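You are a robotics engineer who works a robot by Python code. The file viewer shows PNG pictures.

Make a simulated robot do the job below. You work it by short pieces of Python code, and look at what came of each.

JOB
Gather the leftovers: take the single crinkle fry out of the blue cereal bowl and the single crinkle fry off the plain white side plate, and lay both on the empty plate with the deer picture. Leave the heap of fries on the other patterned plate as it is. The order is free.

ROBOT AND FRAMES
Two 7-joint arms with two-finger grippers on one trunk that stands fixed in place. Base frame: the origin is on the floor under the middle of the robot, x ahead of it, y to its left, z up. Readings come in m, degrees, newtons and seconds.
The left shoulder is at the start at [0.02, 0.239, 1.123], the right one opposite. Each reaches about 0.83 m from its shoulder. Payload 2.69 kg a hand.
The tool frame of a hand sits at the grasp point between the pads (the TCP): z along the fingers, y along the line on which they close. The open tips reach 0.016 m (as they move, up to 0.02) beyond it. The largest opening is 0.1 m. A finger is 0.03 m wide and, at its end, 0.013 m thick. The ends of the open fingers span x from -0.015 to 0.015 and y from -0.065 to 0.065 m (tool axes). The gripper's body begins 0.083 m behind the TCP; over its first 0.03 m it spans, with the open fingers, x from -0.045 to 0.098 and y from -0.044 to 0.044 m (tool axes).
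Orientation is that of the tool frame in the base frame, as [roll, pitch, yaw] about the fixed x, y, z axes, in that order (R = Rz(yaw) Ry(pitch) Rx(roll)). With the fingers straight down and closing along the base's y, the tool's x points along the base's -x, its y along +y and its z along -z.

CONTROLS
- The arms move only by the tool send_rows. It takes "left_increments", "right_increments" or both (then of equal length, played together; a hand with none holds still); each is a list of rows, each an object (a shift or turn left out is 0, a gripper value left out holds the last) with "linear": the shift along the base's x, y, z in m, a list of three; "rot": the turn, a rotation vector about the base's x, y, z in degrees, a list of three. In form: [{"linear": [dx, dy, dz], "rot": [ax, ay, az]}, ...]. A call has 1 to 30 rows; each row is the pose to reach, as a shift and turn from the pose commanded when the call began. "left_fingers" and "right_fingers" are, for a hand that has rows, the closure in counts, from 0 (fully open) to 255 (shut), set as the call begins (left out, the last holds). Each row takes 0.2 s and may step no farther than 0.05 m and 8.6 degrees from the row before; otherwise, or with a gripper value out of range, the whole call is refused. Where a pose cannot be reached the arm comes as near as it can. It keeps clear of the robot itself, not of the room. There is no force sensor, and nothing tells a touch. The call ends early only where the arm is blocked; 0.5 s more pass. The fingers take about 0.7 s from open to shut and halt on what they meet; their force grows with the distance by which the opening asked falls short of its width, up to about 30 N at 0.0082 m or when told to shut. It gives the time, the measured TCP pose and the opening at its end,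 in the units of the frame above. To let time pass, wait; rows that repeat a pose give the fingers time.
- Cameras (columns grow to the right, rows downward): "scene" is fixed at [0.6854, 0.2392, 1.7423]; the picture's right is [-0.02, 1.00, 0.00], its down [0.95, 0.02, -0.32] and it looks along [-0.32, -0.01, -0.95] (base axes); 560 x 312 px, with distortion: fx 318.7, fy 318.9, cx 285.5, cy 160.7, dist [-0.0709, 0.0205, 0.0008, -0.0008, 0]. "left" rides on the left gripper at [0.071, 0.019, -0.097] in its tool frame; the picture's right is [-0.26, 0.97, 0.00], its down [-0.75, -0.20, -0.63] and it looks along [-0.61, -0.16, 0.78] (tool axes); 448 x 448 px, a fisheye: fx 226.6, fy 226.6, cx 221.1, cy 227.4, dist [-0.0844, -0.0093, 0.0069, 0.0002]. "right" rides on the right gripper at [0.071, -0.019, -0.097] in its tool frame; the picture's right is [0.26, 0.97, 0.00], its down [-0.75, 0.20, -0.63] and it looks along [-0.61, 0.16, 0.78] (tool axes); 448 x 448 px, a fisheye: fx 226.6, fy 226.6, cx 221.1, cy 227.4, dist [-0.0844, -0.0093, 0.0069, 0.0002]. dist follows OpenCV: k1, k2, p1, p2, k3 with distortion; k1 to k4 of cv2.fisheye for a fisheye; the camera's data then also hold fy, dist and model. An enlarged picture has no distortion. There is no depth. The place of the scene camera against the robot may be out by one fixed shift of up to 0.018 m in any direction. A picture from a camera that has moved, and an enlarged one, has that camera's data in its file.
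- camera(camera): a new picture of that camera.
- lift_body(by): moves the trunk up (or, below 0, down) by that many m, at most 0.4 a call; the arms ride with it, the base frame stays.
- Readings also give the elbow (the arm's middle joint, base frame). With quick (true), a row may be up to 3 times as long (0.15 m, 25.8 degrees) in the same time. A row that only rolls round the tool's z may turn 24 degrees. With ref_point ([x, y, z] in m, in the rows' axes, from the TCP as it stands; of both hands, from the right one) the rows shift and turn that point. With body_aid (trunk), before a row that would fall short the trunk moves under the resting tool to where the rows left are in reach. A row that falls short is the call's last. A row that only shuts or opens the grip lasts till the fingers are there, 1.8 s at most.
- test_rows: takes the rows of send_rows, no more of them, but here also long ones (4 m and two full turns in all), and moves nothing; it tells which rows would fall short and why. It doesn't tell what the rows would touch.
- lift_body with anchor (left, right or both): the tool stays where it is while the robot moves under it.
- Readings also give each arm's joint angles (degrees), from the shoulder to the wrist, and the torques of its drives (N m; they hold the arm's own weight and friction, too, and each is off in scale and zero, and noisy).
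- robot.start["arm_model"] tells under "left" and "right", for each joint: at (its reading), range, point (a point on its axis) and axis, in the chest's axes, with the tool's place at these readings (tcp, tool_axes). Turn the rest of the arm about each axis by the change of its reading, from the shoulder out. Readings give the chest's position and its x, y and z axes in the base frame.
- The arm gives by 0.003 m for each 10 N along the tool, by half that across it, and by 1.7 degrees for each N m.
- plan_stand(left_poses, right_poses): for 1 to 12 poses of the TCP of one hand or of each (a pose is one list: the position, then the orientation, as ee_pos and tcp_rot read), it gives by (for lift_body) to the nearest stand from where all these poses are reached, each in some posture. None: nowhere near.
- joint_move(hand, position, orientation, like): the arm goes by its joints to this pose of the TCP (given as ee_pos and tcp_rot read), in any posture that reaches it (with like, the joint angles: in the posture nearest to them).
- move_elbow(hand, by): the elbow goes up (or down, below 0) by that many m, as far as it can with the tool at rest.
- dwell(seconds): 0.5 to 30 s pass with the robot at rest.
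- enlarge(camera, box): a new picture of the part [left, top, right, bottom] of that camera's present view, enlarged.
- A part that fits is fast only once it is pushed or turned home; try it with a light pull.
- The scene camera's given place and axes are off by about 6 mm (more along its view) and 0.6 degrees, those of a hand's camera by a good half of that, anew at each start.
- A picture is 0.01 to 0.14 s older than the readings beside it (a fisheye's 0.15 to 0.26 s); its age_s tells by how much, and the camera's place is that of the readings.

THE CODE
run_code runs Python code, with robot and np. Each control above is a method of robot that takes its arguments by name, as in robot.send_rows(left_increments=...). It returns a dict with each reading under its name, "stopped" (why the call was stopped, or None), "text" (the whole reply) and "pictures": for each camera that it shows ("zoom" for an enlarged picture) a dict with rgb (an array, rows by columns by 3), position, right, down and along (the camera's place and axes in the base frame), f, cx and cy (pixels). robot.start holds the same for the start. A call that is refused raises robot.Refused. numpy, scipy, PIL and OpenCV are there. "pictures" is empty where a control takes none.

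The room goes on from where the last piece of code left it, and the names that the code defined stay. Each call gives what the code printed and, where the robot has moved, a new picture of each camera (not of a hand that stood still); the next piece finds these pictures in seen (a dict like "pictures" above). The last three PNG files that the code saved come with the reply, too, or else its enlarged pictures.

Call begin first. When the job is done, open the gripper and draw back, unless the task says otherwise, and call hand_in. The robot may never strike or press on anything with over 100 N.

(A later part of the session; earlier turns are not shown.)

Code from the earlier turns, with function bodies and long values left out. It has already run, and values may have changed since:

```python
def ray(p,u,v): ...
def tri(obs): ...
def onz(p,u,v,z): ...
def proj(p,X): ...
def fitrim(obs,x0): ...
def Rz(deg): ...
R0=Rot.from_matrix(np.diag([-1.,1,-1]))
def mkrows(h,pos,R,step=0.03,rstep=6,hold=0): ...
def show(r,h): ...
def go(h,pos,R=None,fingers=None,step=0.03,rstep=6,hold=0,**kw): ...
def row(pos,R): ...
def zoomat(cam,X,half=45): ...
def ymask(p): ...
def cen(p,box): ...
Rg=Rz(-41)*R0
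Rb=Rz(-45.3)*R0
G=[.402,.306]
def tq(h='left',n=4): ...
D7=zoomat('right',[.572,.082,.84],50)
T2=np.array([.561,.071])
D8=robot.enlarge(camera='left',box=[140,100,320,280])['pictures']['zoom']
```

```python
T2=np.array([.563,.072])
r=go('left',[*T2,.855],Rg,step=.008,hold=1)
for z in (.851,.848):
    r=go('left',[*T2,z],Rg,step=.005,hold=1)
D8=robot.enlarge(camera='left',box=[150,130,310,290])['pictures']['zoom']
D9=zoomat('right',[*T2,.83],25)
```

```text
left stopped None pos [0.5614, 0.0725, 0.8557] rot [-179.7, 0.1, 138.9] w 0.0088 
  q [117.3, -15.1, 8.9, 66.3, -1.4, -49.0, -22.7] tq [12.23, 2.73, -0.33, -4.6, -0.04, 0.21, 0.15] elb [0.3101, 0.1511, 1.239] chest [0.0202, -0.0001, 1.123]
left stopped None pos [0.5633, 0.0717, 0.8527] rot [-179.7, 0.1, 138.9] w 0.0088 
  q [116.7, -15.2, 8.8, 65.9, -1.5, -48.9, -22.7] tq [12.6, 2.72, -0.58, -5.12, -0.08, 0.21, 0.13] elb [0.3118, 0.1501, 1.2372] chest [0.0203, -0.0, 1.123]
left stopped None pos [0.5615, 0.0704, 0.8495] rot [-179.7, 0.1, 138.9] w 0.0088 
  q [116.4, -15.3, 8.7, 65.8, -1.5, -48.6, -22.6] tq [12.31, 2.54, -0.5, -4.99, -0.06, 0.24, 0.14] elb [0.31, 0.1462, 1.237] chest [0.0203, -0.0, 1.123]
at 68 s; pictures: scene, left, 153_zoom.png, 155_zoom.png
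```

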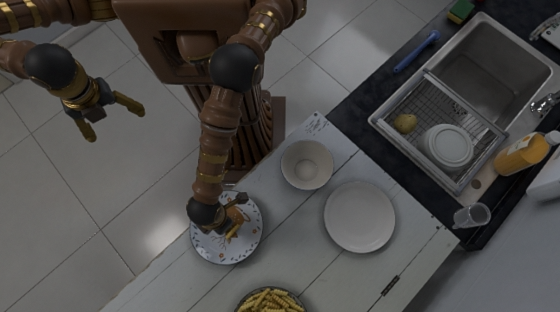

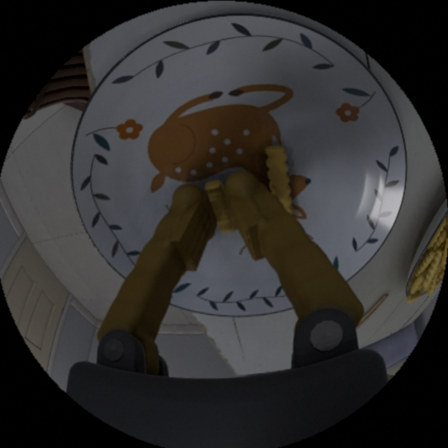

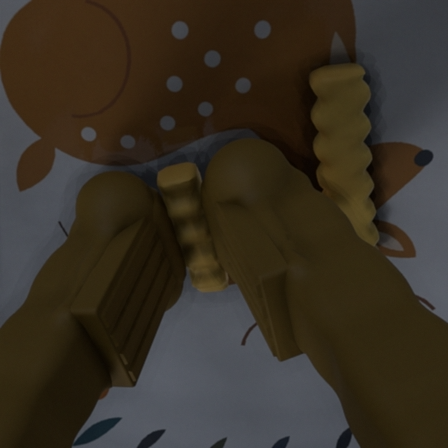

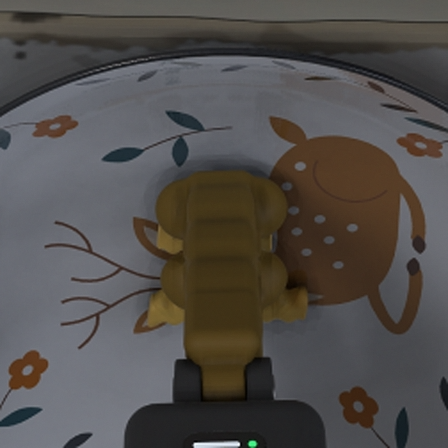

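```python
r=go('left',[*T2,.8468],Rg,step=.005,hold=1)
r=go('left',[*T2,.8468],Rg,fingers=212,hold=3)
D10=robot.enlarge(camera='left',box=[150,130,310,290])['pictures']['zoom']
r=go('left',[*T2,.875],Rg,step=.008)
r=go('left',[*T2,.97],Rg,step=.03,hold=1)
D11=zoomat('right',[.572,.082,.84],50)
```

```text
left stopped None pos [0.5615, 0.0703, 0.8494] rot [-179.7, 0.1, 138.9] w 0.0088 
  q [116.3, -15.3, 8.7, 65.9, -1.5, -48.5, -22.6] tq [12.76, 2.68, -0.36, -4.6, -0.07, 0.22, 0.17] elb [0.31, 0.1462, 1.237] chest [0.0202, -0.0, 1.123]
left stopped None pos [0.5605, 0.0707, 0.8484] rot [-179.7, 0.0, 138.9] w 0.0168 
  q [116.3, -15.4, 8.7, 65.8, -1.5, -48.6, -22.5] tq [12.86, 3.19, -0.22, -4.92, -0.1, 0.11, 0.11] elb [0.3143, 0.1491, 1.2318] chest [0.0202, -0.0, 1.123]
left stopped None pos [0.5623, 0.0732, 0.8751] rot [-179.6, 0.0, 139.0] w 0.0168 
  q [119.8, -14.9, 9.4, 67.3, -1.2, -50.6, -22.8] tq [12.99, 3.63, -0.31, -4.86, -0.06, -0.02, 0.09] elb [0.3037, 0.15, 1.2527] chest [0.0202, -0.0, 1.123]
left stopped None pos [0.5604, 0.0716, 0.9676] rot [-179.8, 0.1, 138.9] w 0.0168 
  q [129.8, -13.6, 11.5, 67.3, -0.4, -60.3, -23.1] tq [12.28, 4.41, -0.11, -5.53, -0.04, 0.03, 0.1] elb [0.2796, 0.1577, 1.3017] chest [0.0203, -0.0, 1.123]
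at 72 s; pictures: scene, left, 159_zoom.png, 163_zoom.png
```

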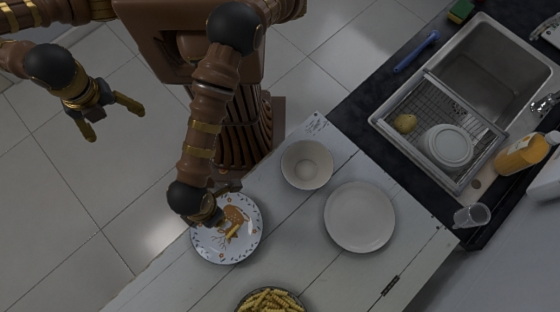

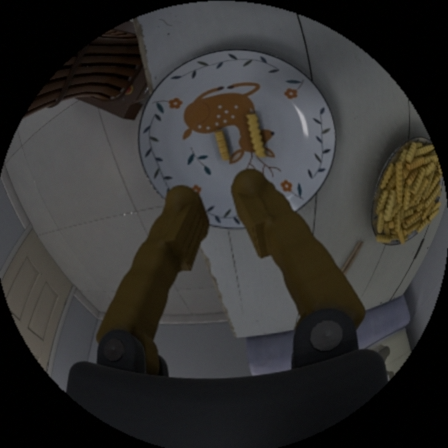

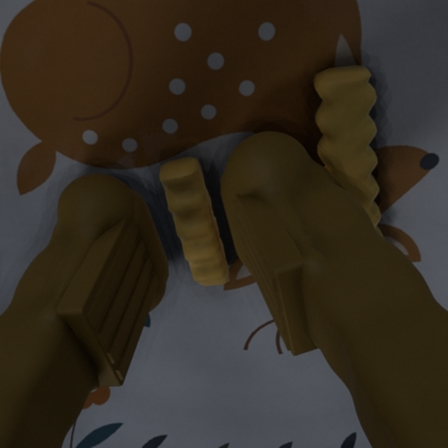

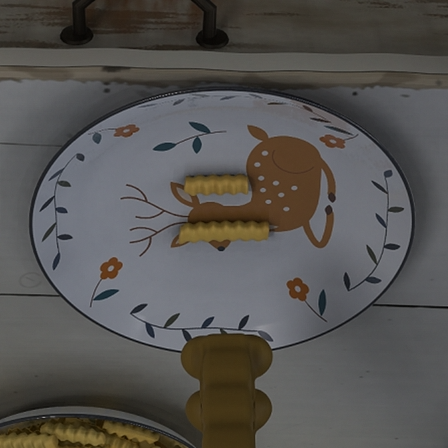

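```python
r=go('left',[.53,.14,1.05],Rg,fingers=0,step=.03)
r=go('left',[.37,.36,1.12],Rz(-15)*R0,step=.04,hold=1)
r=robot.dwell(seconds=3);show(r,'left');show(r,'right')
E1=robot.enlarge(camera='scene',box=[170,125,420,312])
E2=robot.enlarge(camera='scene',box=[180,185,270,270])
E3=robot.enlarge(camera='right',box=[140,205,280,345])
```

```text
left stopped None pos [0.5284, 0.1388, 1.0509] rot [-179.6, 0.1, 139.1] w 0.0995 
  q [144.1, -5.7, 10.8, 78.9, -1.9, -63.9, -28.2] tq [10.96, 3.37, -0.51, -5.58, -0.11, 0.0, 0.12] elb [0.2307, 0.2018, 1.3678] chest [0.0204, -0.0001, 1.123]
left stopped None pos [0.365, 0.3586, 1.114] rot [-179.7, -1.3, 165.1] w 0.0995 
  q [172.0, 0.3, -21.9, 110.5, 2.9, -62.1, -38.1] tq [45.95, -1.95, -1.15, -5.52, -0.09, -0.06, 0.15] elb [0.0927, 0.252, 1.4374] chest [0.0201, -0.0001, 1.1224]
left stopped None pos [0.365, 0.3587, 1.1142] rot [-179.8, -1.3, 165.1] w 0.0995 
  q [172.0, 0.3, -21.9, 110.5, 2.9, -62.1, -38.0] tq [44.78, -1.88, -0.78, -5.37, -0.12, 0.09, 0.1] elb [0.0907, 0.2517, 1.435] chest [0.02, -0.0, 1.1224]
right stopped None pos [0.3782, -0.1402, 1.1009] rot [-179.8, -0.1, -148.2] w 0.1001 
  q [124.5, 38.0, 83.9, 111.3, 119.8, 94.4, -138.7] tq [14.07, -0.88, 6.65, -2.64, -0.02, 0.16, 0.05] elb [0.2451, -0.4126, 1.2766] chest [0.02, -0.0, 1.1224]
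at 79 s; pictures: scene, left, 168_zoom.png, 169_zoom.png, 170_zoom.png
```

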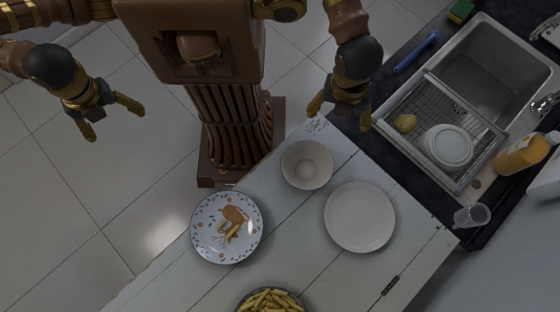

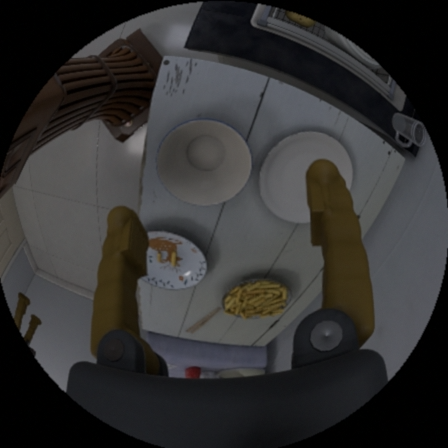

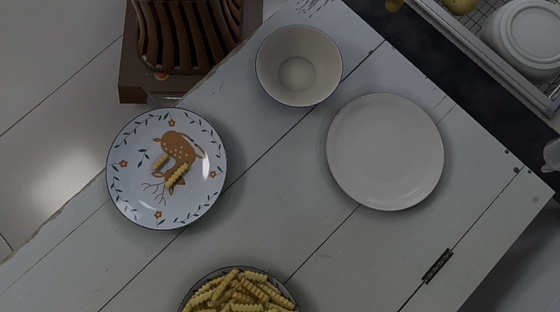

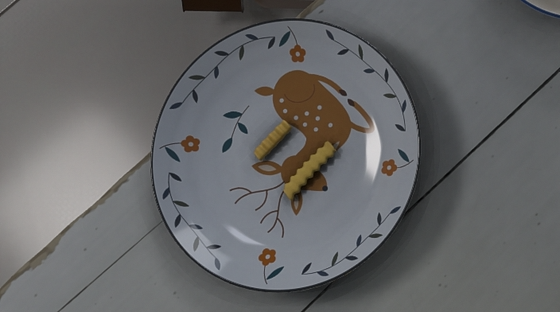

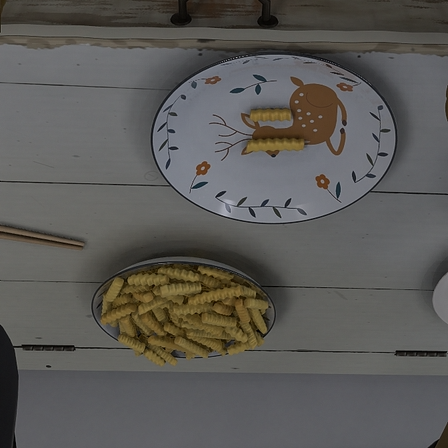

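```python
r=go('left',[.43,.36,1.07],Rz(-15)*R0,step=.025,hold=2)
r=robot.dwell(seconds=1);show(r,'left')
E1=robot.enlarge(camera='scene',box=[170,125,420,312])
```

```text
left stopped None pos [0.4265, 0.3605, 1.0711] rot [179.9, 0.0, 165.1] w 0.0995 
  q [160.5, 3.0, -18.9, 102.8, 4.4, -56.9, -36.1] tq [8.17, -2.5, -0.84, -4.86, -0.09, 0.11, 0.11] elb [0.1552, 0.2665, 1.4166] chest [0.02, -0.0, 1.1224]
left stopped None pos [0.4265, 0.3604, 1.0711] rot [179.9, 0.0, 165.1] w 0.0995 
  q [160.5, 3.0, -18.9, 102.8, 4.4, -56.9, -36.1] tq [7.72, -2.19, -0.93, -4.84, -0.1, 0.1, 0.17] elb [0.1552, 0.2665, 1.4166] chest [0.0201, -0.0, 1.1224]
at 82 s; pictures: scene, left, 174_zoom.png
```

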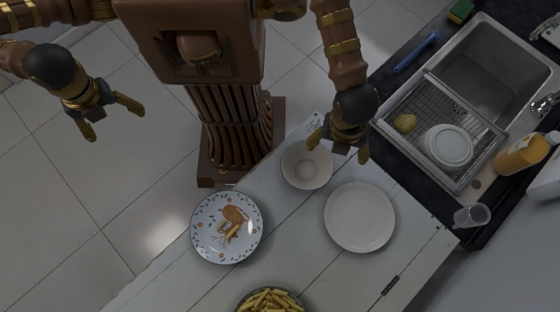

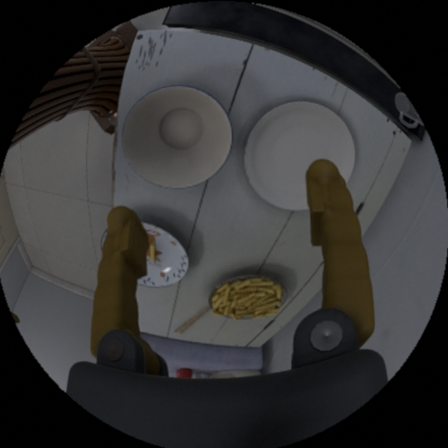

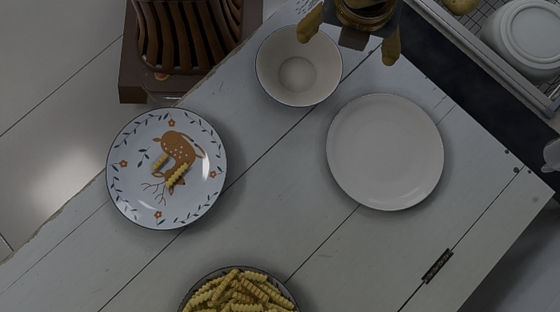

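Request:
hand_in()

```text
Handed in.
```

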